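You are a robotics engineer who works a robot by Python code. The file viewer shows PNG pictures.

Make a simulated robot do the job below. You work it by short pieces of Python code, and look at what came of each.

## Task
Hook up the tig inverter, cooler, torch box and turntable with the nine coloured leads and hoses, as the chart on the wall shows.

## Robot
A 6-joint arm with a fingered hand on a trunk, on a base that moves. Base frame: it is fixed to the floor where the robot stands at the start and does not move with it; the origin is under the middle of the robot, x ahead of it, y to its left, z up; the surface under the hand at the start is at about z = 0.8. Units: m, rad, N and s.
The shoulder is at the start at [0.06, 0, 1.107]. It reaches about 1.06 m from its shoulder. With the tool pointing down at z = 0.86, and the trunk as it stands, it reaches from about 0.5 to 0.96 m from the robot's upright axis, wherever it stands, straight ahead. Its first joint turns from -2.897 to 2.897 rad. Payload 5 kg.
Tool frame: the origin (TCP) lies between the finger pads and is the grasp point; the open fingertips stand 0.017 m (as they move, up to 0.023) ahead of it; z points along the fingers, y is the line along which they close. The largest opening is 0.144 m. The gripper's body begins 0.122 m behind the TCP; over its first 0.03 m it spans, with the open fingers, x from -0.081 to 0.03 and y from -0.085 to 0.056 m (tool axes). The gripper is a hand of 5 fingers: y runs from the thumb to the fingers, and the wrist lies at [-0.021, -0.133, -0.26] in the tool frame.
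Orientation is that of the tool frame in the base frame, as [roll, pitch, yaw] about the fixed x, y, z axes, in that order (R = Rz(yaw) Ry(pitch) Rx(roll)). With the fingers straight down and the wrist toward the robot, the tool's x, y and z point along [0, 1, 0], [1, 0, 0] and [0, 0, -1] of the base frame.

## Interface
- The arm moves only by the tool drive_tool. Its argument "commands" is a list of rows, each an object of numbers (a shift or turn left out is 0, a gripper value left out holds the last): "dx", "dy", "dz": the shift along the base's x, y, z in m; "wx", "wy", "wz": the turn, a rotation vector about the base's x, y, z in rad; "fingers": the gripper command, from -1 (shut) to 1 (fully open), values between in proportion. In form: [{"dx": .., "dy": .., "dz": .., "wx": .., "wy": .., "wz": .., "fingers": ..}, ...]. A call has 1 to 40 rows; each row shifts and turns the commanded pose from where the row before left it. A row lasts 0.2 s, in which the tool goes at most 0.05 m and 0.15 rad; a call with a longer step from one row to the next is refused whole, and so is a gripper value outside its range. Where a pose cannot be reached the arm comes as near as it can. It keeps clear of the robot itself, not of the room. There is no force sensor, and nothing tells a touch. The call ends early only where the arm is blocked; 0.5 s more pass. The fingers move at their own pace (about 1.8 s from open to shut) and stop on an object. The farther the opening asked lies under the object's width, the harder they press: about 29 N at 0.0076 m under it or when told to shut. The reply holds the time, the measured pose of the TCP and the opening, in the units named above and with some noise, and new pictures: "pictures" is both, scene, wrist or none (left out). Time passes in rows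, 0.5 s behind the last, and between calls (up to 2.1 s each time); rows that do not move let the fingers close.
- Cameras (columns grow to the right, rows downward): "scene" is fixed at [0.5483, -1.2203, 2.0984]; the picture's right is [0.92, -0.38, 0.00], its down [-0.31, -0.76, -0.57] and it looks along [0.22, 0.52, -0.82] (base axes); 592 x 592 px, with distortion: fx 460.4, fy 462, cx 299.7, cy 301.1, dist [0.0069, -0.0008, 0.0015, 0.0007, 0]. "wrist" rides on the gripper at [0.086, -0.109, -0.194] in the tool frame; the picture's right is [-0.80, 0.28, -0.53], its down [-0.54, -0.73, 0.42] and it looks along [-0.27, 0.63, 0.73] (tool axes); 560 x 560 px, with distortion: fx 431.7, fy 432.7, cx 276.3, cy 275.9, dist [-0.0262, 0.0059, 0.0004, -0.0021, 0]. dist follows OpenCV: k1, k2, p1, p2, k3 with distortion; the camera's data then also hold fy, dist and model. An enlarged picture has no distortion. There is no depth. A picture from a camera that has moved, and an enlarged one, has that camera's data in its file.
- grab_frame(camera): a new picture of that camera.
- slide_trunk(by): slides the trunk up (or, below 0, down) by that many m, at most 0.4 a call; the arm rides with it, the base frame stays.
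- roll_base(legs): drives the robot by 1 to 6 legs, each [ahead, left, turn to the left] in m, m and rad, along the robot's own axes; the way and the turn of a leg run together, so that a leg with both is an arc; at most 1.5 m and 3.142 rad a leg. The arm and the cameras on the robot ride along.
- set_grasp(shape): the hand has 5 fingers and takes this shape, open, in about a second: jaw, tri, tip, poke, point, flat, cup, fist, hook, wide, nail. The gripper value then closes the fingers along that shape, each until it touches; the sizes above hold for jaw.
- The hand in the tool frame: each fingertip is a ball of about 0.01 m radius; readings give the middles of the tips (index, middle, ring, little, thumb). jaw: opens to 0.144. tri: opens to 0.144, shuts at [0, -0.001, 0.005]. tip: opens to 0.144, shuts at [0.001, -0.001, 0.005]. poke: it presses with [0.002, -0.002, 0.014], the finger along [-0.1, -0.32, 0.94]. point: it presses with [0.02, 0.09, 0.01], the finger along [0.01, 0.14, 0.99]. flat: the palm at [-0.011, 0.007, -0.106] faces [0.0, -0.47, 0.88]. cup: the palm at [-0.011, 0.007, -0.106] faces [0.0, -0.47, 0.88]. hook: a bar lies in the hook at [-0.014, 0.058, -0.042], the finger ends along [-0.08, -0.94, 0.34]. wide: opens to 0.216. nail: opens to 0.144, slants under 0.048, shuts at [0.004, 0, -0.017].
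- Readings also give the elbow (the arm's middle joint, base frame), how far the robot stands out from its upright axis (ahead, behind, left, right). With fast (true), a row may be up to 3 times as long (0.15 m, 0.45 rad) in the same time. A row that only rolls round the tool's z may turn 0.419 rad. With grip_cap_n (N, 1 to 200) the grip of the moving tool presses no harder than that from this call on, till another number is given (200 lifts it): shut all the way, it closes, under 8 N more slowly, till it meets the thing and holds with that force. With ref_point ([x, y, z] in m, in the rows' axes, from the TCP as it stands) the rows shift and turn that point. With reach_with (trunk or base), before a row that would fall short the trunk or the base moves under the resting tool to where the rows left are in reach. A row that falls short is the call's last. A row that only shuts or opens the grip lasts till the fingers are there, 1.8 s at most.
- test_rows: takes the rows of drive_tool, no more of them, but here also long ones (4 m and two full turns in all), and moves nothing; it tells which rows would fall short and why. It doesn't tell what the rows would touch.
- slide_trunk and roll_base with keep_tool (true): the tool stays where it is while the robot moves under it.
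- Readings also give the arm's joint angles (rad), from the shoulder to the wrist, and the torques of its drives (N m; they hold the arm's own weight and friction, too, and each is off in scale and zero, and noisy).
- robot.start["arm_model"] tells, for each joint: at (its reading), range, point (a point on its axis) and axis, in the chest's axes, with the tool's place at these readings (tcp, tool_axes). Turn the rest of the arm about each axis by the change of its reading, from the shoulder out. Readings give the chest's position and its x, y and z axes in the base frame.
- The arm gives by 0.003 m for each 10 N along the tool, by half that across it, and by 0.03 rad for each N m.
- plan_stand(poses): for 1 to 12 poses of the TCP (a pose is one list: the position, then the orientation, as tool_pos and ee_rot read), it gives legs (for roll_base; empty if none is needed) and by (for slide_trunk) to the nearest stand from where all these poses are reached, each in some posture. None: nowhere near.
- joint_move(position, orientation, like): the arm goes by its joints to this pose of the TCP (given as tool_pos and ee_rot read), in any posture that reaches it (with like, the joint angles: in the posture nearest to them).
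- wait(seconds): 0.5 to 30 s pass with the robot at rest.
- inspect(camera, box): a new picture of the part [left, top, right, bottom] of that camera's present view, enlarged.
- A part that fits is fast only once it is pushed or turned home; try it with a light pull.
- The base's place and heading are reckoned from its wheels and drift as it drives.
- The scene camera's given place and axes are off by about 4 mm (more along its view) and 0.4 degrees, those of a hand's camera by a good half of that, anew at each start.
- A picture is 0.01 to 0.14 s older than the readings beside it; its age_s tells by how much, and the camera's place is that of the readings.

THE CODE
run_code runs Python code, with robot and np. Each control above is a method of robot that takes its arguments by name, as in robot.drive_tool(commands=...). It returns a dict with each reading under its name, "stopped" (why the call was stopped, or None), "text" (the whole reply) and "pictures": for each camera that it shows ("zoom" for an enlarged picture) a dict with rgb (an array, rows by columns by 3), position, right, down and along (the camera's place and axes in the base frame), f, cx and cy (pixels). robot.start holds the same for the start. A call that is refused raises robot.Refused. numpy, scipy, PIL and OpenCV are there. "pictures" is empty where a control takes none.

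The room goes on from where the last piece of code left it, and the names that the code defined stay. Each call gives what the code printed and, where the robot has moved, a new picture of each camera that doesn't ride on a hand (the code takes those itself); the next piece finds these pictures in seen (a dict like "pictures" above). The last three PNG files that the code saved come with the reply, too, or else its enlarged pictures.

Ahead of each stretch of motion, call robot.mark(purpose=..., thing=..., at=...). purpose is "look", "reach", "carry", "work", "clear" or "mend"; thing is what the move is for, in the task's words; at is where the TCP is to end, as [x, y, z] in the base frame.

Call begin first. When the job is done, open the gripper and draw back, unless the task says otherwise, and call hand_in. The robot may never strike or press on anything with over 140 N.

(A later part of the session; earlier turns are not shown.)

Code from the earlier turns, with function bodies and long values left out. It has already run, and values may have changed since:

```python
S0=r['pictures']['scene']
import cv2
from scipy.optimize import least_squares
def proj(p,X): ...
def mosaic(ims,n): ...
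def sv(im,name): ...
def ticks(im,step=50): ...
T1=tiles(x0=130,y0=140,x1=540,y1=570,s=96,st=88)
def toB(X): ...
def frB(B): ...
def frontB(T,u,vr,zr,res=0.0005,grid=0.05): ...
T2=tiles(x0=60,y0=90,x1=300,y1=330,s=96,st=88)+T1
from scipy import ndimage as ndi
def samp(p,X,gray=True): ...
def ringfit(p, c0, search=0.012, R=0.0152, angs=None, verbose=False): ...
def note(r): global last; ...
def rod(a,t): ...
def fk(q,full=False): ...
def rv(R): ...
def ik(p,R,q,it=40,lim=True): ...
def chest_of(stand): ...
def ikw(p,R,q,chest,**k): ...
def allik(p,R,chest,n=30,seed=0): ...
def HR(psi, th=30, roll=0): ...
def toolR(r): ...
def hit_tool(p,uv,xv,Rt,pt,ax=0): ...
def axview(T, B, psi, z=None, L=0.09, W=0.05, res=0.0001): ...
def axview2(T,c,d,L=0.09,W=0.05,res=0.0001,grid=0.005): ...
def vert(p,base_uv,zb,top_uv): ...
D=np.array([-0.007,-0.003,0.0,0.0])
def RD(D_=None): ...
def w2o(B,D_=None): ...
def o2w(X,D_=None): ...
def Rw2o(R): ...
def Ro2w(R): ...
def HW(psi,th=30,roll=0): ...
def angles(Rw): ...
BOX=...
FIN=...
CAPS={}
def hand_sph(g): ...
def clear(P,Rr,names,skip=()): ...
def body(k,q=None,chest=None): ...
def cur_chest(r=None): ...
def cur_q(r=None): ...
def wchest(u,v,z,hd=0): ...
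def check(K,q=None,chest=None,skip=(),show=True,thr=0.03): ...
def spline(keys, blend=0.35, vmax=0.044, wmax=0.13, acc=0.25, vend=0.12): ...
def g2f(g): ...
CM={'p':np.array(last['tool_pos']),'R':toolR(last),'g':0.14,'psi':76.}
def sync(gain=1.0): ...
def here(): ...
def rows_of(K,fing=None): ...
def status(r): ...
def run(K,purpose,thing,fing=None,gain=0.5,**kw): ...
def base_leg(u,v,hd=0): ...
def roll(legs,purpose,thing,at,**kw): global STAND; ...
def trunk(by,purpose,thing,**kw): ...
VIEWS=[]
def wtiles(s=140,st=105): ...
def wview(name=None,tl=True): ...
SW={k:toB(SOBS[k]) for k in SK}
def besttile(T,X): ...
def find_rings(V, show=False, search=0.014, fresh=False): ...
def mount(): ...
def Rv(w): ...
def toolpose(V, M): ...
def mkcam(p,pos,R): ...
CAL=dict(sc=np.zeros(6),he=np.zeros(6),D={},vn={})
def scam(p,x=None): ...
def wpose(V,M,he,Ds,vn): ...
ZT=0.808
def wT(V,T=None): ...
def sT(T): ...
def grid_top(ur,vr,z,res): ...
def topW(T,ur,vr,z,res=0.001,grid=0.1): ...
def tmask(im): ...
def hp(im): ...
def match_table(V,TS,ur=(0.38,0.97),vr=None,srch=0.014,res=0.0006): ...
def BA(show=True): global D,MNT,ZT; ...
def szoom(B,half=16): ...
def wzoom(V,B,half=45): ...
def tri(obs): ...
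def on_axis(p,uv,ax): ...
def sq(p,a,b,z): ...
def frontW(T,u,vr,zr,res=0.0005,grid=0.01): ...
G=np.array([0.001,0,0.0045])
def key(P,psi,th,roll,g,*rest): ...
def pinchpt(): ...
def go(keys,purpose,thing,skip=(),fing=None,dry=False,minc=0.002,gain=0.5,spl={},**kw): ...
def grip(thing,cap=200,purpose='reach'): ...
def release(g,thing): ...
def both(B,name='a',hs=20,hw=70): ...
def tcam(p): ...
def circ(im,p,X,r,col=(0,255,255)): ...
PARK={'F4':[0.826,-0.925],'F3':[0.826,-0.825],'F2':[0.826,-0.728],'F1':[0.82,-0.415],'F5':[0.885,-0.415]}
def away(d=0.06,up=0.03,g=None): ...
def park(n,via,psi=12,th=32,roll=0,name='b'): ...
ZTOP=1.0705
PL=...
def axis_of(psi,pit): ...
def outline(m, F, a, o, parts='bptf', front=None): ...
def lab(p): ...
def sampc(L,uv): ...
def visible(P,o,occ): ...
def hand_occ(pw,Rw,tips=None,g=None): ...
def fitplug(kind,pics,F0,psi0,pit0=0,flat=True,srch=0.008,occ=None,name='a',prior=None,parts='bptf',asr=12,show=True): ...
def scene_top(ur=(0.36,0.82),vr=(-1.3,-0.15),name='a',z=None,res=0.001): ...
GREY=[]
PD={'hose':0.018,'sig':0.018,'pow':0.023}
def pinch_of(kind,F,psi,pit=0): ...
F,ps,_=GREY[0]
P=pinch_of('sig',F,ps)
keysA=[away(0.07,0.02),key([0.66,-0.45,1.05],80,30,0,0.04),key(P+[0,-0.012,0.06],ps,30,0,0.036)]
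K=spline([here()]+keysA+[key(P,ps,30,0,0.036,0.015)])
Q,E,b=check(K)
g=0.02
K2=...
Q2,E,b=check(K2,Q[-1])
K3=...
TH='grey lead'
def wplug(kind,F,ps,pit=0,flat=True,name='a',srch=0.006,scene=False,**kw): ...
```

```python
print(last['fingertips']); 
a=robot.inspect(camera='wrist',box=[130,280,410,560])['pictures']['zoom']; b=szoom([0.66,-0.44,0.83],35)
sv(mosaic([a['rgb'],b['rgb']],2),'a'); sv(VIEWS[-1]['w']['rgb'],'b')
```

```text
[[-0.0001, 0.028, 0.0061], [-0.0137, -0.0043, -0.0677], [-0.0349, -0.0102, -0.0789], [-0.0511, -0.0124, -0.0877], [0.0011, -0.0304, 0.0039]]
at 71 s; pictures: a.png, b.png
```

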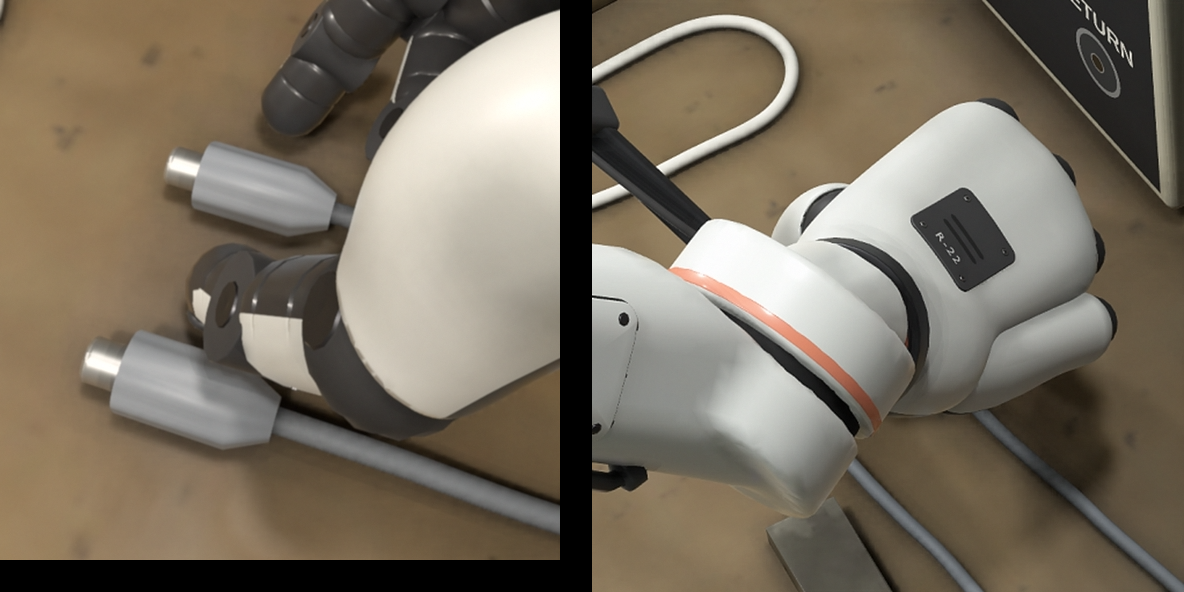

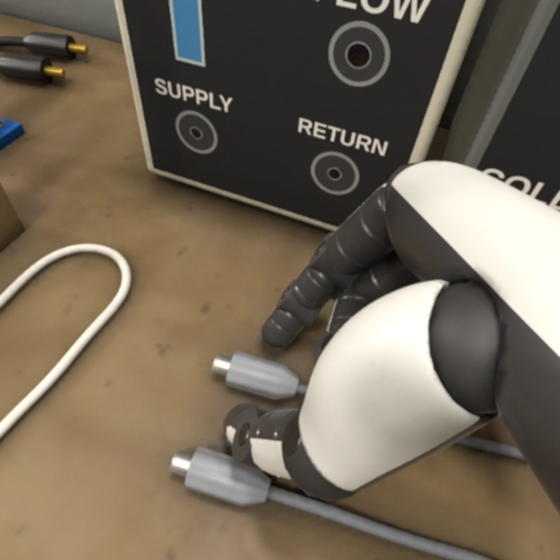

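```python
V=VIEWS[-1]; V['T']=wtiles(); print(find_rings(V,fresh=True).keys()); match_table(V,T2,srch=0.006); s=BA()
pw,Rw,_,_=wpose(V,MNT,CAL['he'],D,CAL['vn'][len(VIEWS)-1]); print(pw,[ (pw+Rw@np.array(t)).round(4) for t in last['fingertips']])
for F_,ps_,_ in GREY:
    F_=F_.copy(); F_[2]=ZT+0.0096
    o=fitplug('sig',[wzoom(V,F_-[0,0.01,0],75)],F_,ps_,srch=0.004,occ=hand_occ(pw,Rw),name=None); print(F_)
    o=fitplug('sig',[wzoom(V,F_-[0,0.01,0],75),besttile(sT(T1),F_)[0]],o[0],ps_,srch=0,flat=False,name='a')
```

```text
numpy/_core/_methods.py:222: RuntimeWarning: Degrees of freedom <= 0 for slice
  ret = _var(a, axis=axis, dtype=dtype, out=out, ddof=ddof,
numpy/_core/_methods.py:180: RuntimeWarning: invalid value encountered in divide
  arrmean = um.true_divide(arrmean, div, out=arrmean,
numpy/_core/_methods.py:214: RuntimeWarning: invalid value encountered in scalar divide
  ret = ret.dtype.type(ret / rcount)
dict_keys(['c_supply', 'c_return', 'c_flow'])
matches 21 21 median [0.6 1. ]
rms 0.46 views 10 scene [ 13.5   8.3 -10.3   0.4   2.8   0.4] 
he [ 1.   2.4  0.7  1.6 -3.6  1.1] +- [0.8 0.5 1.2 0.8 0.6 1.2] D [-10.1  -2.7   0.   -2. ] rows 0.8596 0.9345 ZT 0.8 +- 0.0014 span 0.8838
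[ 0.6598 -0.4181  0.8182] [array([ 0.6874, -0.4125,  0.8126]), array([ 0.6604, -0.4641,  0.8699]), array([ 0.6567, -0.4885,  0.869 ]), array([ 0.6563, -0.507 ,  0.8685]), array([ 0.6293, -0.4181,  0.8156])]
plug face [ 0.6575 -0.3966  0.8098] psi 96.3 pitch 0.0 n [58] inl 1.00 sd mm [0.1  0.07 0.19] [0.2 0.2]
[ 0.6577 -0.3967  0.8096]
plug face [ 0.6573 -0.3968  0.8104] psi 96.4 pitch 0.7 n [64, 64] inl 0.99 sd mm [0.08 0.08 0.17] [0.3 0.6]
plug face [ 0.6028 -0.4024  0.8096] psi 96.3 pitch -0.0 n [59] inl 0.98 sd mm [0.05 0.07 0.19] [0.1 0.2]
[ 0.6029 -0.4024  0.8096]
plug face [ 0.6027 -0.4025  0.8101] psi 96.3 pitch 0.6 n [59, 64] inl 0.99 sd mm [0.05 0.08 0.18] [0.2 0.6]
at 71 s; pictures: a.png
```

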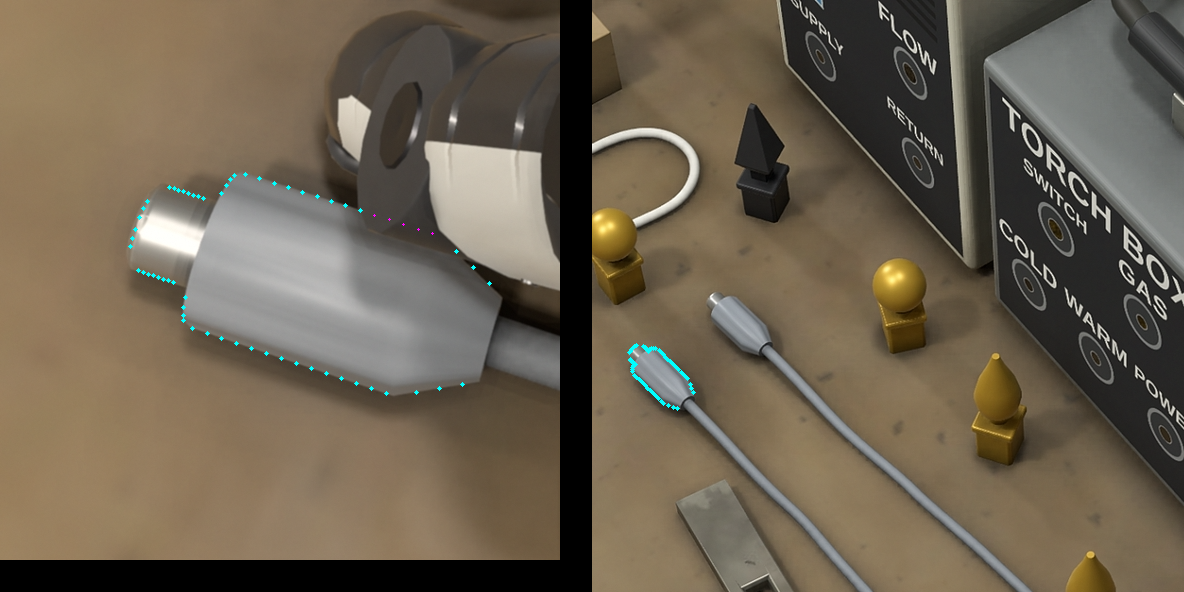

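```python
import warnings; warnings.filterwarnings('ignore')
CM['p']=CM['p']-[0,0,0.0015]; ROLL=-3.5
P=np.array([0.6590,-0.4146,0.8118])
K=np.array([here(),key(P,96,30,ROLL,0.034)]); run(K,'reach',TH,gain=0)
grip(TH,cap=200)
out=wplug('sig',GREY[0][0],96,name='a')
```

```text
t 71.9 stopped None tcp [ 0.6591 -0.4186  0.8168] ang [96.  30.  -3.1] gap 0.0327 q [ 0.06  0.2   2.15  1.28  0.61 -1.38] tq [ -0.07 -17.93 -13.16   0.83   0.43  -0.32] chest [ 0.045 -0.554  0.947]
   err mm [ 0.  -0.9  1.6] deg [-0.03  0.39 -0.  ]
t 73.6 stopped None tcp [ 0.6586 -0.4185  0.8179] ang [95.9 30.  -3.4] gap 0.0117 q [ 0.06  0.2   2.16  1.29  0.61 -1.39] tq [ -0.02 -18.12 -12.75   1.03   0.42  -0.28] chest [ 0.045 -0.554  0.947]
   tips [0.0023, 0.0148, 0.0052] [0.0025, -0.0167, 0.004]
plug face [ 0.6562 -0.3958  0.8101] psi 98.5 pitch 0.0 n [47] inl 1.00 sd mm [0.12 0.08 0.2 ] [0.2 0.2]
   in tool: face [ 0.0154 -0.0005  0.0177] axis [ 0.867 -0.044  0.497] pinch pt [-0.0021  0.0003  0.0037] along 0.0191 tool [ 0.6586 -0.4179  0.8178]
at 74 s; pictures: scene, a.png
```

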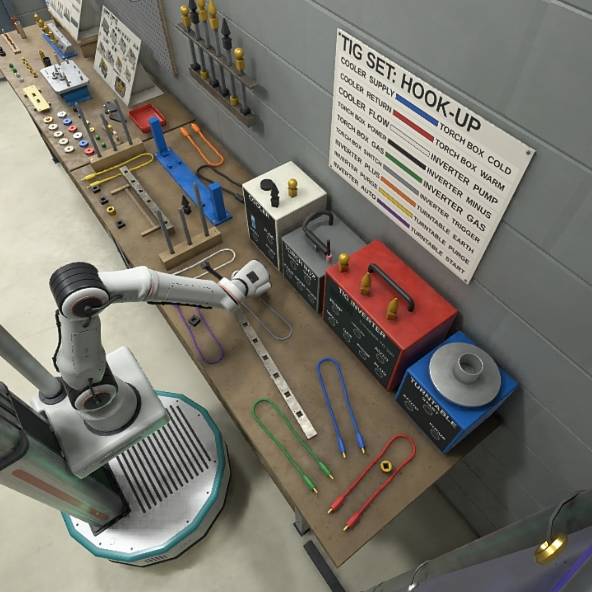

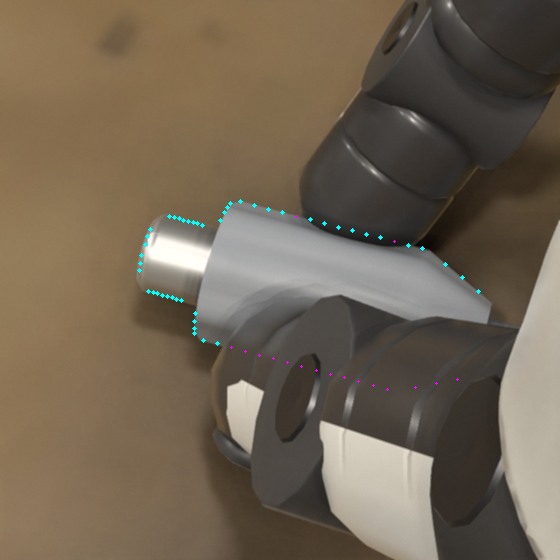

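```python
k=here(); k[2]+=0.04; k[1]-=0.008
go([k+[0.012]],'carry',TH,fing='hold'); print(last['fingertips'][0],last['fingertips'][4])
V=wview(tl=False); a=wzoom(V,pinchpt(),80); sv(a['rgb'],'a')
```

```text
rows 4 ikerr 0.0000@3 dqmax 0.05 qmin [ 0.06  0.13  2.13  1.12  0.61 -1.4 ] qmax [ 0.08  0.2   2.16  1.31  0.65 -1.23] qend [ 0.08  0.13  2.13  1.12  0.65 -1.23]
   near: bench 0.021(iDIP@0)
t 75.1 stopped None tcp [ 0.6592 -0.4247  0.8546] ang [96.  30.  -3.4] gap 0.0117 q [ 0.08  0.13  2.13  1.12  0.65 -1.23] tq [  0.7  -19.57 -16.51   1.39   0.8   -0.11] chest [ 0.045 -0.554  0.947]
   err mm [ 0.1  1.  -0.6] deg [-0.05  0.14 -0.03]
[0.0019, 0.0154, 0.006] [0.0019, -0.0158, 0.0041]
at 75 s; pictures: scene, a.png
```

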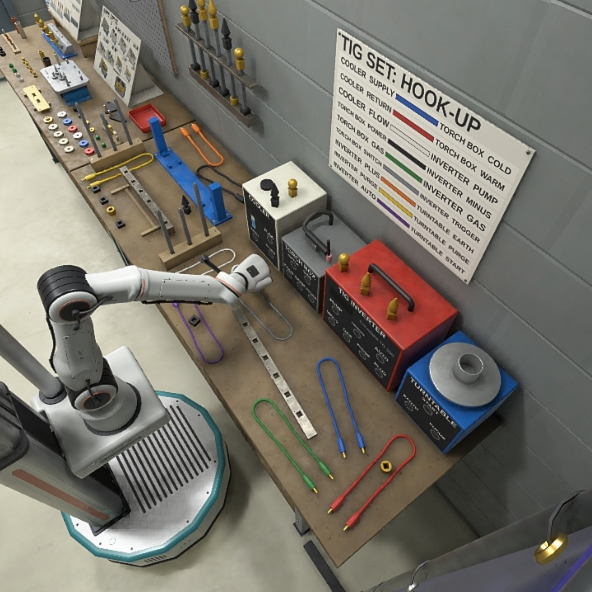

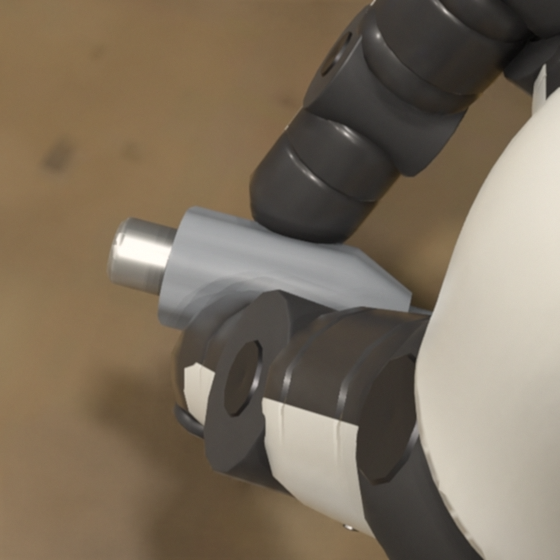

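```python
def inhand(kind,Ft,at,name='a',scene=False,srch=0.005,V=None,**kw):
    V=V or wview(tl=False); pw,Rw,_,_=wpose(V,MNT,CAL['he'],D,np.zeros(6)); a=Rw@at
    tips=np.array(last['fingertips']); ym=(tips[0][1]+tips[4][1])/2
    def prior(y):
        aa=Rw.T@axis_of(y[3],y[4]); f=Rw.T@(y[:3]-pw); c=f-aa*np.dot(f-G,aa); return [(c[1]-ym)/0.0007]
    VIEWS.pop()
    return wplug(kind,pw+Rw@Ft,np.degrees(np.arctan2(a[1],a[0])),np.degrees(np.arcsin(a[2])),flat=False,name=name,srch=srch,scene=scene,prior=prior,**kw)
VIEWS.pop()
o=inhand('sig',out[3],out[4])
BLUE=[fitplug('hose',[szoom(F0,14)],F0,ps,name=None) for F0,ps in [([0.571,-1.074,ZT+0.00825],-110),([0.621,-1.097,ZT+0.00825],-110)]]
def qsol(k,ch,br=1):
    S=[(q,s) for q,s in allik(w2o(k[:3]),Rw2o(HW(*k[3:6])),ch,n=10) if q[4]*br>0 and abs(q[0])<2]; return S[0][0] if S else None
for st in [(0.045,-0.68,0.947),(0.045,-0.75,0.947),(0.045,-0.68,1.02)]:
    ch=wchest(*st); print(st)
    for nm,k in [('top',key([0.44,-0.68,1.45],60,50,0,0.02)),('top2',key([0.44,-0.68,1.45],20,50,0,0.02)),('lay',key([0.52,-0.36,0.812],90,30,0,0.036)),('blueF',key(pinch_of('hose',*BLUE[0][:2]),BLUE[0][1],30,0,0.034)),('blueB',key(pinch_of('hose',*BLUE[1][:2]),BLUE[1][1],30,0,0.034)),('supply',key(SW['c_supply']-[0.018,0,0],0,30,22,0.02)),('cold',key(SW['t_cold']-[0.018,0,0],0,30,0,0.02)),('tail',key([0.56,-0.85,0.812],-85,30,0,0.034))]:
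        k=np.array(k); q=qsol(k,ch)
        if q is None: print('  ',nm,'none'); continue
        b=clear(*body(k,q,ch)); print('  ',nm,q.round(2),', '.join('%s %.3f %s'%(n,*x) for n,x in b.items() if x[0]<0.03 and n!='bench'))
```

```text
plug face [ 0.6552 -0.4055  0.85  ] psi 104.6 pitch 10.2 n [48] inl 0.96 sd mm [0.49 0.38 0.91] [1.2 1.9]
   in tool: face [ 0.0158 -0.0025  0.0142] axis [ 0.936 -0.137  0.325] pinch pt [-0.0014 -0.0001  0.0041] along 0.0173 tool [ 0.6595 -0.4259  0.8546]
plug face [ 0.5693 -1.0745  0.8082] psi -113.0 pitch -0.0 n [64] inl 1.00 sd mm [0.07 0.08 0.2 ] [0.1 0.2]
plug face [ 0.6199 -1.0959  0.8082] psi -112.9 pitch -0.0 n [64] inl 1.00 sd mm [0.08 0.08 0.2 ] [0.1 0.2]
(0.045, -0.68, 0.947)
   top [ 0.82 -0.4   1.2   0.19  2.02 -0.26] 
   top2 [-0.55 -0.53  1.26 -1.46  2.    1.03] 
   lay [-0.54 -0.05  2.44  2.59  0.07 -1.89] 
   blueF [ 0.42  0.96  0.92 -1.44  2.51  2.3 ] inv -0.038 wrist, turn 0.014 wrist, flat 0.023 rPIP, F4 0.017 wrist
   blueB none
   supply [-0.68  0.68  1.19 -0.95  1.4   2.31] cooler 0.008 itip, pk3 0.005 wrist
   cold [-0.53  0.52  1.54 -1.29  1.42  2.26] cooler 0.014 cam, tbox 0.008 itip
   tail [ 0.01  0.54  1.64 -1.14  2.01  2.69] flat -0.009 itip
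(0.045, -0.75, 0.947)
   top [ 0.42 -0.49  1.25  0.02  1.8   0.09] 
   top2 [-0.96 -0.43  1.22 -1.91  2.31  1.06] 
   lay [-0.7   0.05  2.32 -2.    0.11  2.8 ] 
   blueF [ 0.32  0.86  1.09 -1.32  2.44  2.47] inv -0.038 wrist, turn 0.014 wrist, flat 0.023 rPIP, F4 0.017 wrist
   blueB [ 0.33  1.1   0.66 -1.77  2.92  1.97] inv -0.088 wrist, handle 0.026 wrist, turn -0.012 wrist, F4 0.006 wrist
   supply [-0.76  0.86  0.9  -1.    1.58  2.24] cooler 0.008 itip, pk3 0.005 wrist
   cold [-0.62  0.63  1.37 -1.3   1.56  2.22] cooler 0.014 cam, tbox 0.008 itip
   tail [-0.11  0.55  1.62 -1.1   2.08  2.74] flat -0.009 itip
(0.045, -0.68, 1.02)
   top [ 0.82 -0.56  1.53  0.28  1.85 -0.31] 
   top2 [-0.55 -0.69  1.59 -1.38  1.84  1.23] 
   lay [-0.54  0.14  2.47  2.95  0.32 -2.38] 
   blueF [ 0.42  1.04  0.96 -1.28  2.31  2.5 ] inv -0.038 wrist, turn 0.014 wrist, flat 0.023 rPIP, F4 0.017 wrist
   blueB none
   supply [-0.68  0.75  1.27 -0.93  1.26  2.44] cooler 0.008 itip, pk3 0.005 wrist
   cold [-0.53  0.61  1.59 -1.3   1.31  2.42] cooler 0.014 cam, tbox 0.008 itip
   tail [ 0.01  0.65  1.66 -1.05  1.84  2.84] flat -0.009 itip
at 75 s; pictures: a.png
```

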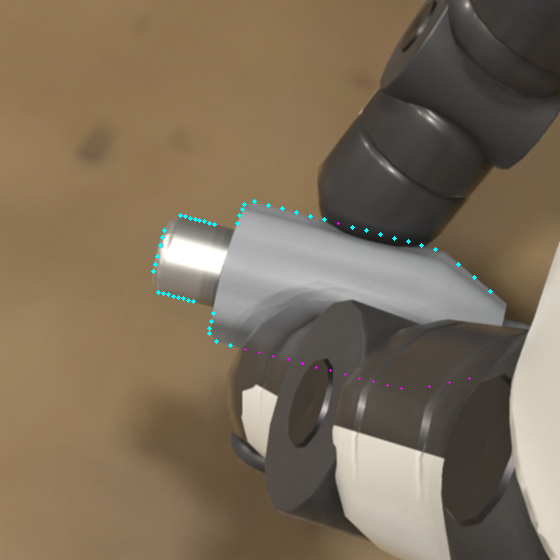

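```python
g=CM['g']
go([key([0.65,-0.52,1.0],92,30,ROLL,g),key([0.60,-0.47,1.33],80,42,0,g),key([0.53,-0.53,1.43],72,48,0,g),key([0.45,-0.68,1.43],65,50,0,g,0.03)],'carry',TH,fing='hold')
V=wview('a',tl=False); VIEWS.pop()
sv(szoom([0.45,-0.68,1.05],110)['rgb'],'b')
```

```text
rows 23 ikerr 0.0000@4 dqmax 0.11 qmin [ 0.08 -0.2   1.05  0.18  0.65 -1.23] qmax [ 1.11  0.13  2.13  1.12  2.28 -0.22] qend [ 1.11 -0.13  1.05  0.25  2.28 -0.68]
   near: 
t 80.7 stopped None tcp [ 0.4492 -0.6843  1.4317] ang [65.2 50.1 -0.4] gap 0.0106 q [ 1.11 -0.13  1.06  0.26  2.27 -0.68] tq [ -0.16 -11.08 -12.17   2.71   0.38  -0.06] chest [ 0.044 -0.554  0.947]
   err mm [ 0.9 -0.6 -0.4] deg [-0.03 -0.38  0.17]
at 81 s; pictures: scene, a.png, b.png
```

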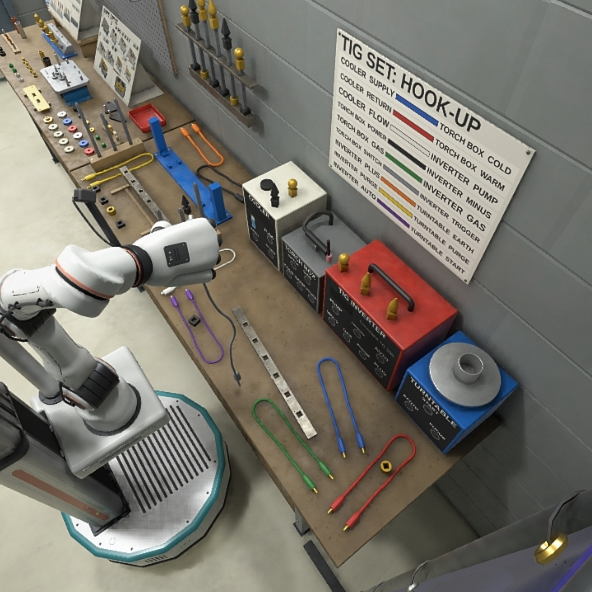

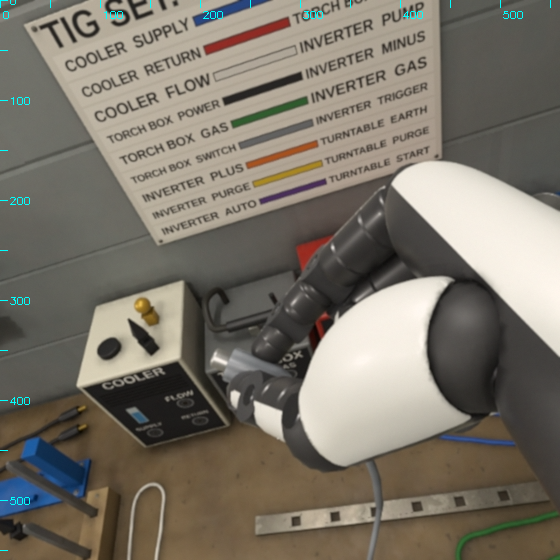

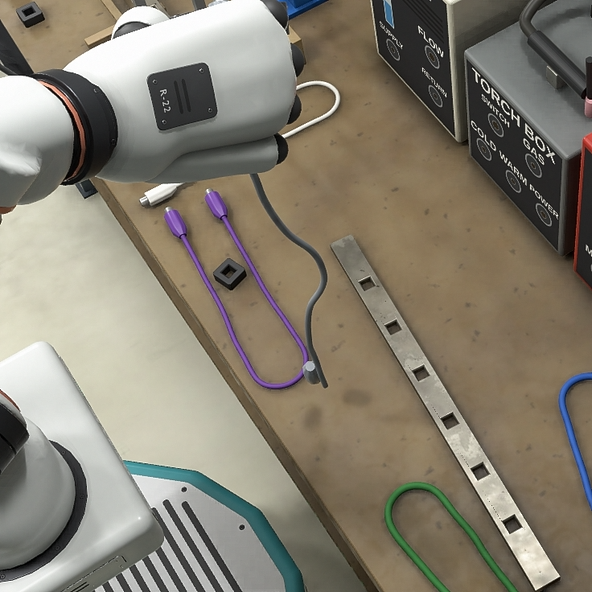

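```python
a=robot.inspect(camera='scene',box=[205,335,265,395])['pictures']['zoom']
b=robot.inspect(camera='wrist',box=[180,300,340,460])['pictures']['zoom']
sv(mosaic([a['rgb'],b['rgb']],2),'a'); print(last['fingertips'])
```

```text
[[0.0026, 0.0146, 0.0059], [-0.0117, -0.0029, -0.0835], [-0.0358, -0.006, -0.093], [-0.0535, -0.008, -0.1005], [0.0055, -0.0141, 0.0041]]
at 84 s; pictures: a.png
```

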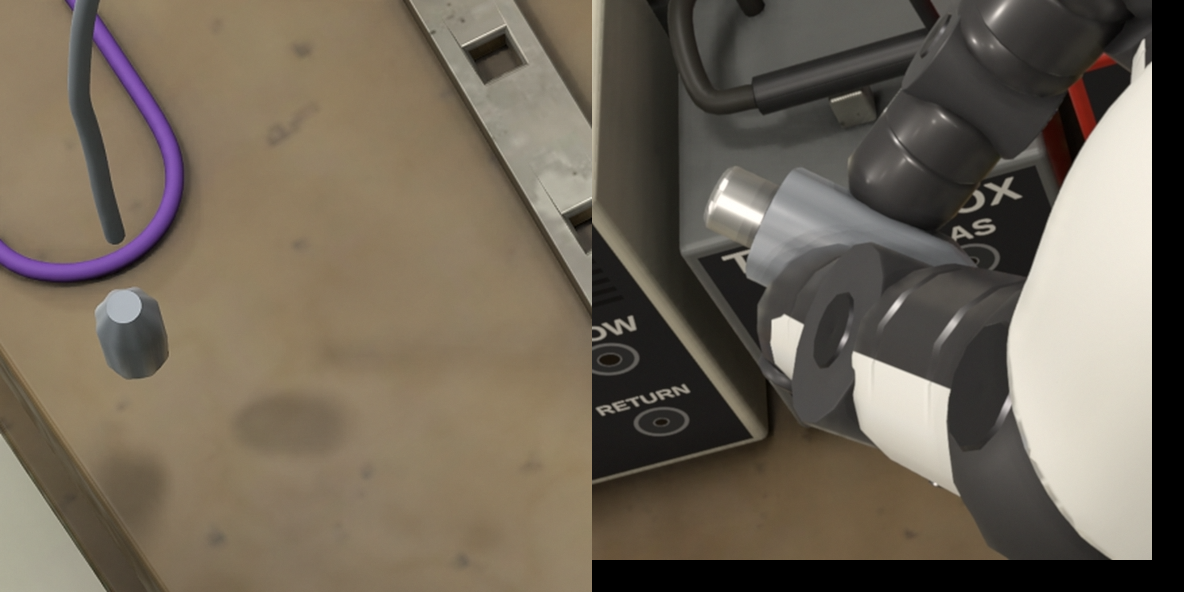

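```python
a=scam(robot.inspect(camera='scene',box=[195,335,265,405])['pictures']['zoom']); im=ticks(a['rgb'])
P=pinchpt()
for z in (0.8,0.85,0.9): circ(im,a,[P[0],P[1],z],0.004)
sv(im,'b')
o=inhand('sig',np.array([0.018,-0.002,0.008]),np.array([1,0,0.]),asr=24); print(P)
```

```text
plug face [ 0.4556 -0.6622  1.4374] psi 77.9 pitch 48.3 n [22] inl 1.00 sd mm [1.06 0.9  0.97] [5.9 5.9]
   in tool: face [ 0.019  -0.0027  0.0133] axis [ 0.99  -0.142  0.019] pinch pt [-0.0002 -0.0001  0.0084] along 0.0184 tool [ 0.4487 -0.6837  1.4313]
[ 0.4505 -0.6803  1.4298]
at 87 s; pictures: b.png, a.png
```

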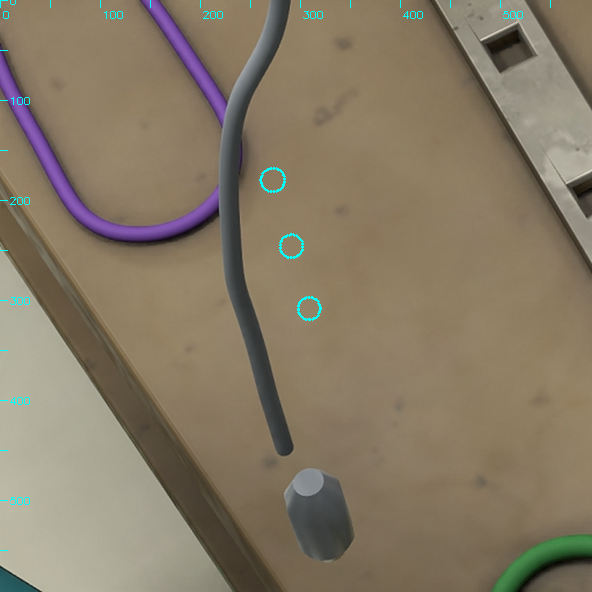

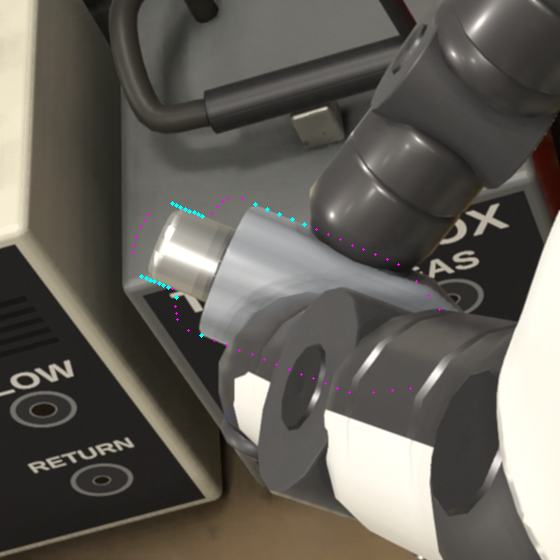

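```python
go([key([0.475,-0.69,1.36],65,48,0,g,0.025),key([0.48,-0.77,1.28],68,45,0,g,0.03),key([0.53,-0.79,1.2],72,40,0,g,0.03),key([0.53,-0.58,1.0],90,30,0,g,0.035),key([0.532,-0.41,0.86],100,25,ROLL,g,0.03)],'carry',TH,fing='hold')
print(last['fingertips'])
b=robot.inspect(camera='wrist',box=[180,300,340,460])['pictures']['zoom']; sv(b['rgb'],'b')
scene_top(vr=(-1.0,-0.2))
```

```text
rows 27 ikerr 0.0000@0 dqmax 0.10 qmin [ 0.03 -0.32  1.05  0.25  0.61 -1.16] qmax [ 1.1  -0.03  2.46  1.    2.27 -0.67] qend [ 0.03 -0.23  2.46  1.    0.61 -1.16]
   near: 
t 93.1 stopped None tcp [ 0.5325 -0.4122  0.8646] ang [100.   24.8  -3.5] gap 0.0114 q [ 0.03 -0.24  2.46  1.    0.61 -1.15] tq [ -0.56 -11.59 -16.3    1.34   0.29   0.01] chest [ 0.045 -0.554  0.947]
   err mm [0.3 0.6 1. ] deg [-0.2   0.   -0.04]
[[0.0022, 0.0128, 0.0053], [-0.0117, -0.0029, -0.0835], [-0.0362, -0.0053, -0.093], [-0.0529, -0.0073, -0.1008], [0.0033, -0.0152, 0.0043]]
at 93 s; pictures: scene, b.png, a.png
```

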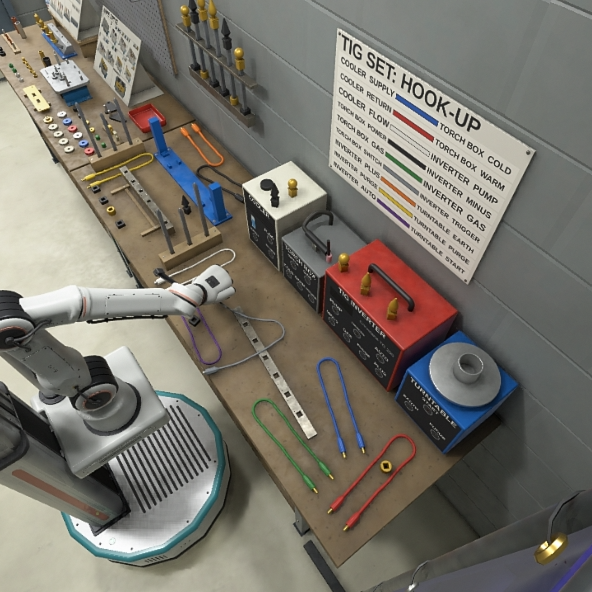

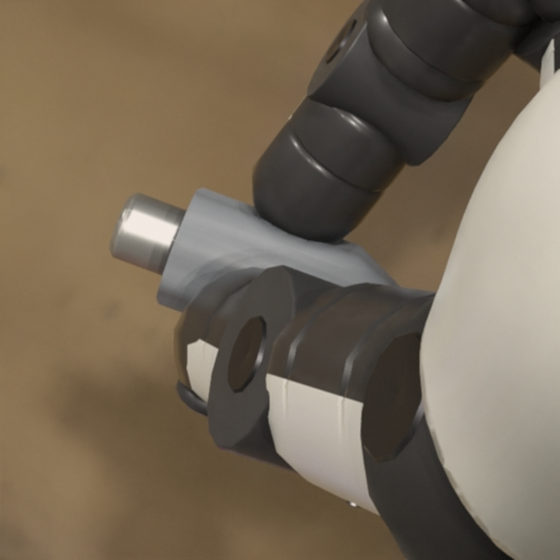

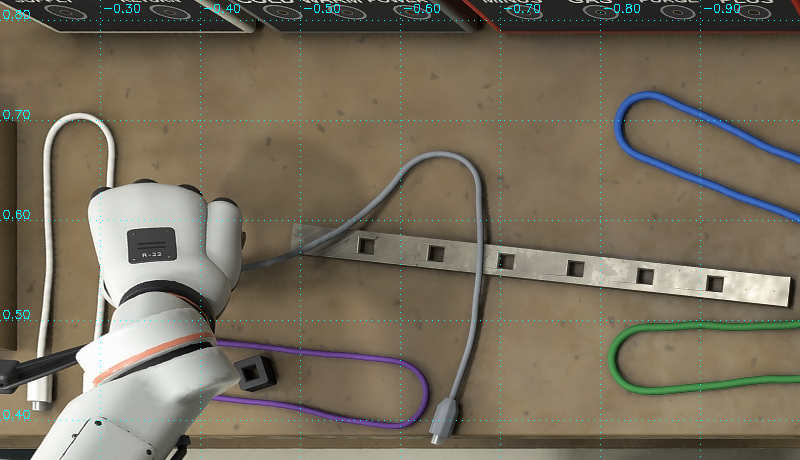

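```python
go([key([0.539,-0.36,0.835],104,27,ROLL,g,0.025),key([0.54,-0.347,0.8135],104,30,ROLL,g,0.01)],'carry',TH,fing='hold',gain=0)
print(last['fingertips'])
o=inhand('sig',np.array([0.016,-0.002,0.017]),np.array([0.87,-0.05,0.49]),asr=16)
scene_top(vr=(-1.0,-0.2),name='b')
```

```text
rows 6 ikerr 0.0000@2 dqmax 0.08 qmin [-0.08 -0.23  2.44  1.    0.58 -1.5 ] qmax [ 0.03 -0.03  2.46  1.39  0.61 -1.15] qend [-0.08 -0.03  2.44  1.39  0.61 -1.5 ]
   near: bench 0.023(iDIP@6)
t 94.8 stopped None tcp [ 0.5405 -0.353   0.8262] ang [103.9  30.3  -4.1] gap 0.0108 q [-0.07 -0.05  2.44  1.36  0.62 -1.48] tq [-0.92 -4.52 -6.79 -0.64 -1.45 -0.82] chest [ 0.043 -0.555  0.947]
   err mm [-0.  -2.9  9.3] deg [ 0.47 -0.49 -0.1 ]
[[0.0029, 0.007, 0.003], [-0.0115, -0.0049, -0.0732], [-0.0351, -0.0088, -0.0846], [-0.0526, -0.0115, -0.0926], [0.0009, -0.0095, 0.002]]
plug face [ 0.5307 -0.3324  0.8127] psi 114.4 pitch 3.3 n [40] inl 0.93 sd mm [0.37 0.31 0.79] [0.9 1.5]
   in tool: face [ 0.0127 -0.0064  0.0228] axis [ 0.882 -0.179  0.436] pinch pt [-0.0054 -0.0029  0.0098] along 0.0194 tool [ 0.5414 -0.3529  0.8264]
at 95 s; pictures: scene, a.png, b.png
```

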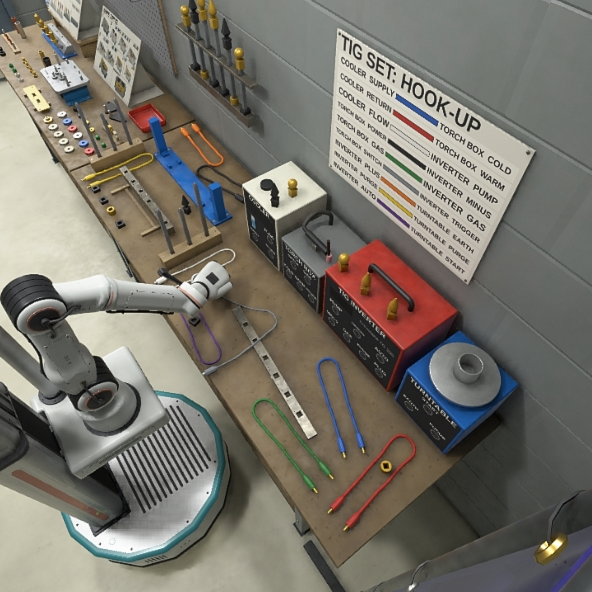

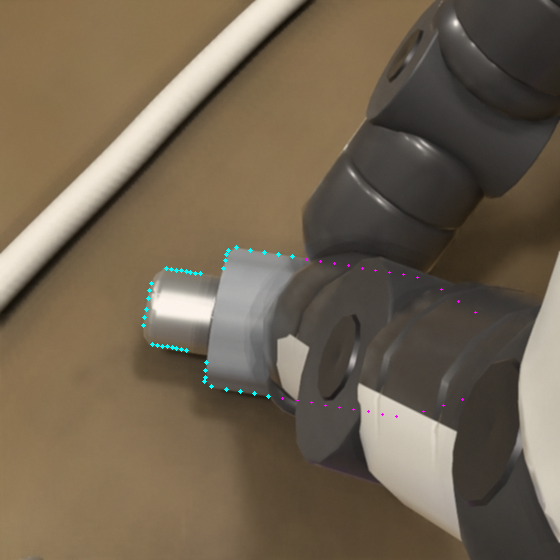

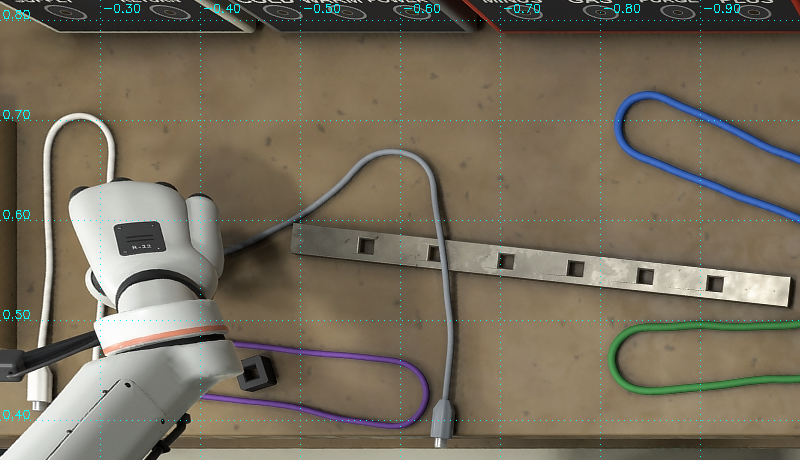

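```python
k=here(); k1=list(k); k1[2]+=0.008; k1[6]=0.012; k2=list(k1); k2[2]+=0.004; k2[6]=0.034
run(np.array([k,k1,k2]),'clear',TH,gain=0)
go([key([0.55,-0.39,0.90],100,28,0,0.04),key([0.56,-0.72,1.0],20,28,0,0.04)],'reach','blue hose')
scene_top(vr=(-1.3,-0.2),name='b')
```

```text
t 96.6 stopped None tcp [ 0.5389 -0.3516  0.8297] ang [103.8  30.1  -3.8] gap 0.0356 q [-0.07 -0.06  2.44  1.33  0.62 -1.44] tq [  0.09 -14.15 -14.87   1.41   1.32  -0.08] chest [ 0.044 -0.555  0.948]
   err mm [-1.6 -1.5  0.8] deg [ 0.16 -0.27 -0.21]
rows 16 ikerr 0.0000@8 dqmax 0.22 qmin [-0.08 -0.51  2.26 -0.63  0.54 -1.42] qmax [ 0.31 -0.06  2.43  1.33  0.72  1.16] qend [ 0.31 -0.45  2.26 -0.63  0.72  1.16]
   near: 
t 100.9 stopped None tcp [ 0.5572 -0.7215  1.0025] ang [20.  28.  -0.2] gap 0.0407 q [ 0.31 -0.46  2.27 -0.62  0.71  1.16] tq [ -0.29  -8.62 -17.59  -1.12  -2.17  -0.08] chest [ 0.044 -0.556  0.948]
   err mm [ 0.1 -0.5 -1. ] deg [-0.21 -0.1   0.03]
at 101 s; pictures: scene, b.png
```

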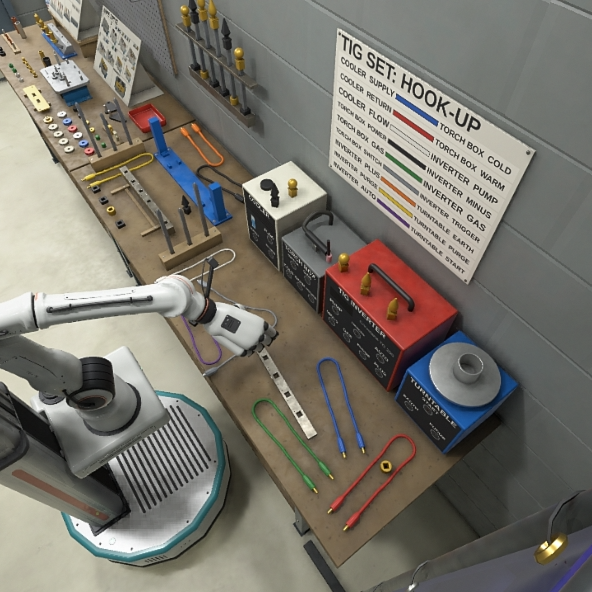

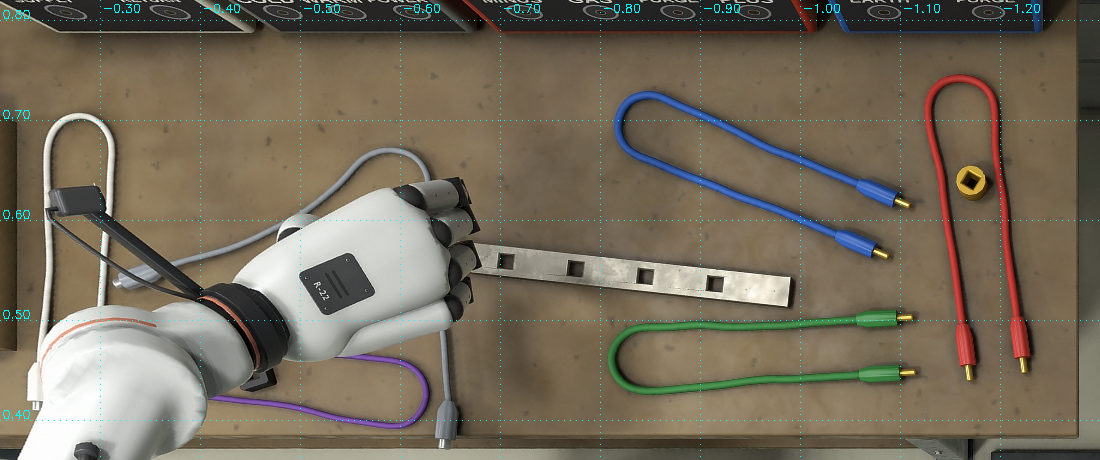

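```python
TH='blue hose'
robot.mark(purpose='reach',thing=TH,at=[round(float(x),3) for x in w2o([0.57,-0.85,1.0])])
r=note(robot.set_grasp(shape='nail')); CM['g']=0.14; print(r['fingertips'])
r=roll([base_leg(0.055,-0.685)],'reach',TH,[0.57,-0.85,1.0])
V=wview('a'); print(find_rings(V,fresh=True).keys()); match_table(V,T2,srch=0.008); s=BA()
```

```text
[[0.0001, 0.0815, 0.0037], [-0.0116, -0.0055, -0.0667], [-0.0349, -0.0098, -0.0791], [-0.0522, -0.011, -0.0887], [-0.0003, -0.0827, 0.0037]]
t 103.5 stopped None tcp [ 0.5653 -0.8508  1.0019] ang [20.2 28.  -0.3] gap 0.136 q [ 0.31 -0.46  2.27 -0.62  0.72  1.16] tq [ -0.47  -8.25 -18.21  -1.06  -2.16  -0.06] chest [ 0.053 -0.687  0.947]
[0.2113, -0.6599, 0.247]
dict_keys(['i_gas', 'i_purge', 'i_plus', 'i_trigger', 'i_auto', 'u_earth', 'u_purge', 'u_start'])
matches 50 25 median [1.8 0.1]
rms 0.48 views 11 scene [ 13.4   8.3 -10.8   0.5   2.7   0.4] 
he [ 0.9  2.4  0.7  1.5 -3.6  1. ] +- [0.8 0.5 1.2 0.8 0.6 1.2] D [-13.   -3.7   0.   -0.8] rows 0.8595 0.9344 ZT 0.7999 +- 0.0014 span 0.8837
at 109 s; pictures: scene, a.png
```

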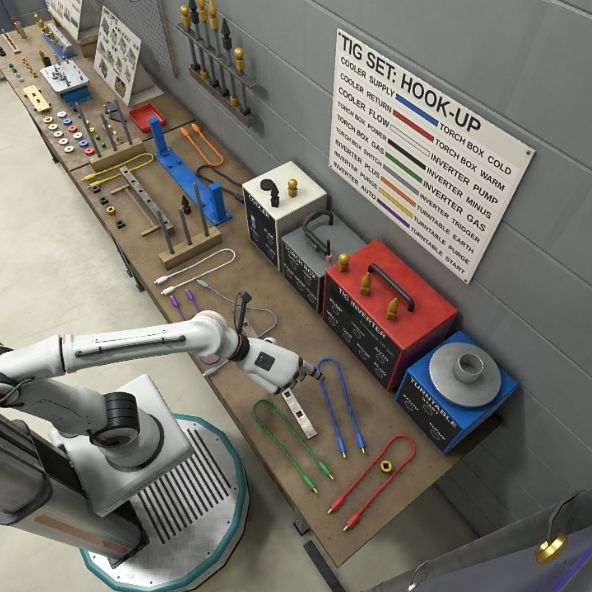

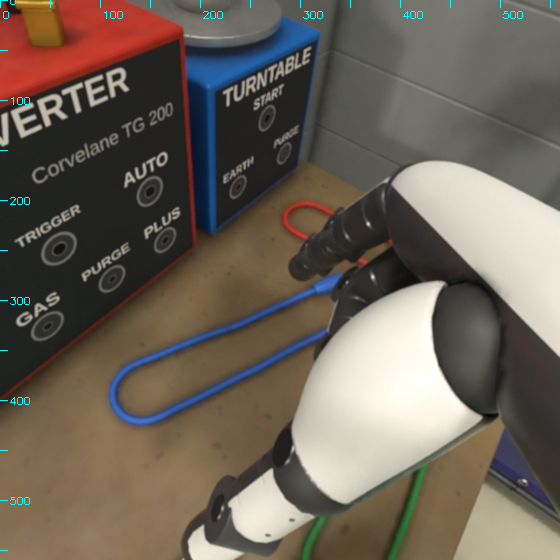

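```python
def overlay_arm(name='a',half=60):
    k=here(); P,Rr,names=body(np.array(k),cur_q(),cur_chest()); i=names.index('wrist'); p=szoom((P[i]+P[names.index('p1')])/2,half); im=np.array(p['rgb'])
    for X,r,n in zip(P,Rr,names): circ(im,p,X,r,(255,0,0) if n in('wrist','cam') else (0,255,255))
    sv(cv2.resize(im,None,fx=1.6,fy=1.6),name)
overlay_arm(half=68)
F,ps,_=BLUE[0]; PB=pinch_of('hose',F,ps); print(PB)
for psi,th in [(-113,0),(-113,10),(-103,15),(-95,25),(-90,25),(-90,30)]:
    k=np.array(key(PB,psi,th,0,0.032)); q=qsol(k,cur_chest()); b=clear(*body(k,q,cur_chest())); print(psi,th,q.round(2),', '.join('%s %.3f %s'%(n,*x) for n,x in b.items() if x[0]<0.03 and n!='bench'))
```

```text
[ 0.5763 -1.058   0.8111]
-113 0 [ 0.6   0.93  0.86 -1.22  2.63  1.85] turn 0.020 wrist
-113 10 [ 0.53  0.9   0.93 -1.23  2.52  2.06] inv 0.002 wrist, turn 0.001 wrist
-103 15 [ 0.47  0.82  1.08 -1.21  2.3   2.16] inv -0.006 wrist, turn 0.012 wrist
-95 25 [ 0.39  0.74  1.27 -1.24  2.08  2.37] inv -0.000 wrist, flat 0.021 rPIP
-90 25 [ 0.38  0.7   1.34 -1.23  1.99  2.37] inv 0.011 wrist, flat 0.021 lPIP
-90 30 [ 0.35  0.69  1.39 -1.27  1.96  2.48] inv 0.011 wrist, flat 0.014 lPIP
at 111 s; pictures: a.png
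```

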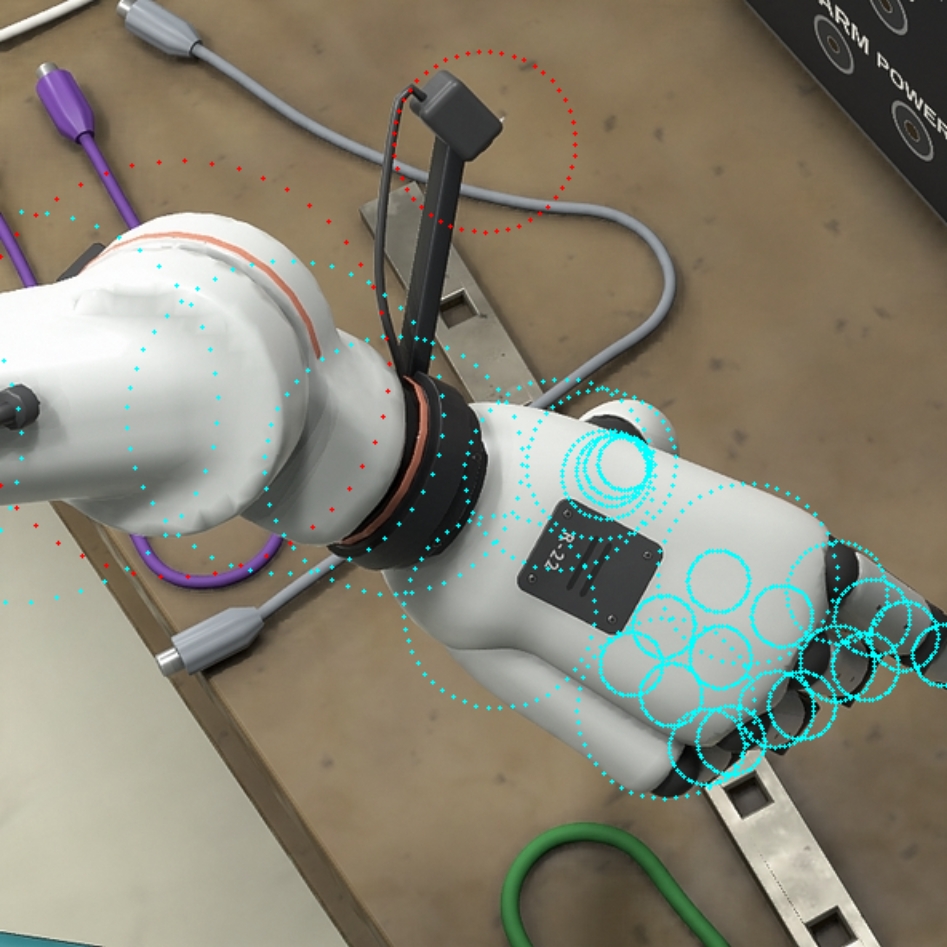

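```python
_hs=hand_sph
def hand_sph(g):
    n,S=_hs(g); S=S.copy(); S[n.index('wrist'),3]=0.056; S[n.index('cuff2'),3]=0.045; S[n.index('cam')]=[0.09,-0.117,-0.204,0.02]; return n,S
_body=body
def body(k,q=None,chest=None):
    P,Rr,names=_body(k,q,chest); Rr=np.where([n=='fore' for n in names],0.052,Rr); return P,Rr,names
go([key([0.56,-0.98,0.96],-45,18,0,0.06),key([PB[0],PB[1],0.865],-113,3,0,0.028)],'reach',TH)
print(last['fingertips'])
V=wview(tl=False); a=robot.inspect(camera='wrist',box=[180,280,360,460])['pictures']['zoom']; im=np.array(a['rgb'])
for i in (0,4): circ(im,tcam(a),last['fingertips'][i],0.01)
b=szoom([PB[0],PB[1],0.86],28); sv(mosaic([im,b['rgb']],2),'a')
```

```text
rows 22 ikerr 0.5894@22 dqmax 4.58 qmin [ 0.19 -0.46  0.03 -2.01  0.72 -3.  ] qmax [ 0.57  2.06  2.27 -0.64  2.86  1.86] qend [ 0.38  2.06  0.03 -2.01  1.92 -3.  ]
   near: bench -0.048(fore@22)
Traceback (most recent call last):
  File "code54", line 8, in <module>
    go([key([0.56,-0.98,0.96],-45,18,0,0.06),key([PB[0],PB[1],0.865],-113,3,0,0.028)],'reach',TH)
    ~~^^^^^^^^^^^^^^^^^^^^^^^^^^^^^^^^^^^^^^^^^^^^^^^^^^^^^^^^^^^^^^^^^^^^^^^^^^^^^^^^^^^^^^^^^^^
  File "code25", line 13, in go
    if E.max()>0.001 or bad: raise RuntimeError('check failed %s'%bad)
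                             ^^^^^^^^^^^^^^^^^^^^^^^^^^^^^^^^^^^^^^^^^
RuntimeError: check failed ['bench']
at 111 s; pictures: none, as the robot has not moved
```

```python
q0=np.array([0.5,0.85,1.0,-1.22,2.4,2.0]); ch=cur_chest()
for dz in (0,0.05,0.1):
  c2=(ch[0]+[0,0,dz],ch[1])
  for psi,th,z in [(-113,3,0.811),(-113,3,0.84),(-113,8,0.84),(-108,8,0.84),(-100,8,0.86),(-90,10,0.9),(-60,15,0.95)]:
    k=np.array(key([PB[0],PB[1],z],psi,th,0,0.03)); q,e,s=ikw(w2o(k[:3]),Rw2o(HW(*k[3:6])),q0,c2); b=clear(*body(k,q,c2)); print(dz,psi,th,z,q.round(2),round(e,4),round(s,3),', '.join('%s %.3f %s'%(n,*x) for n,x in b.items() if x[0]<0.03 and n!='bench'))
```

```text
0 -113 3 0.811 [ 0.58  0.92  0.88 -1.21  2.59  1.92] 0.0 0.038 turn 0.024 wrist
0 -113 3 0.84 [ 0.58  0.91  0.83 -1.35  2.75  1.77] 0.0 0.027 
0 -113 8 0.84 [ 0.55  0.89  0.87 -1.34  2.67  1.89] 0.0 0.033 inv 0.023 wrist
0 -108 8 0.84 [ 0.53  0.86  0.93 -1.31  2.58  1.9 ] 0.0 0.04 inv 0.019 wrist
0 -100 8 0.86 [ 0.51  0.8   0.98 -1.32  2.51  1.83] 0.0 0.046 inv 0.028 wrist
0 -90 10 0.9 [ 0.47  0.69  1.06 -1.37  2.44  1.76] 0.0 0.053 
0 -60 15 0.95 [ 0.4   0.39  1.42 -1.27  1.92  1.76] 0.0 0.09 
0.05 -113 3 0.811 [ 0.58  0.96  0.94 -1.06  2.4   2.08] 0.0 0.049 turn 0.024 wrist
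0.05 -113 3 0.84 [ 0.58  0.93  0.91 -1.14  2.5   1.99] 0.0 0.043 
0.05 -113 8 0.84 [ 0.55  0.92  0.94 -1.16  2.45  2.09] 0.0 0.046 inv 0.023 wrist
0.05 -108 8 0.84 [ 0.53  0.89  0.99 -1.15  2.38  2.08] 0.0 0.052 inv 0.019 wrist
0.05 -100 8 0.86 [ 0.51  0.83  1.05 -1.18  2.33  2.  ] 0.0 0.057 inv 0.028 wrist
0.05 -90 10 0.9 [ 0.47  0.72  1.14 -1.24  2.26  1.93] 0.0 0.064 
0.05 -60 15 0.95 [ 0.4   0.42  1.51 -1.21  1.8   1.89] 0.0 0.097 
0.1 -113 3 0.811 [ 0.58  1.01  0.96 -0.96  2.25  2.19] 0.0 0.055 turn 0.024 wrist
0.1 -113 3 0.84 [ 0.58  0.98  0.95 -1.02  2.33  2.13] 0.0 0.052 
0.1 -113 8 0.84 [ 0.55  0.97  0.98 -1.04  2.3   2.22] 0.0 0.054 inv 0.023 wrist
0.1 -108 8 0.84 [ 0.53  0.94  1.03 -1.04  2.24  2.2 ] 0.0 0.059 inv 0.019 wrist
0.1 -100 8 0.86 [ 0.51  0.88  1.1  -1.08  2.18  2.12] 0.0 0.064 inv 0.028 wrist
0.1 -90 10 0.9 [ 0.47  0.76  1.2  -1.14  2.12  2.06] 0.0 0.072 
0.1 -60 15 0.95 [ 0.4   0.46  1.57 -1.17  1.69  2.01] 0.0 0.101
at 111 s; pictures: none, as the robot has not moved
```

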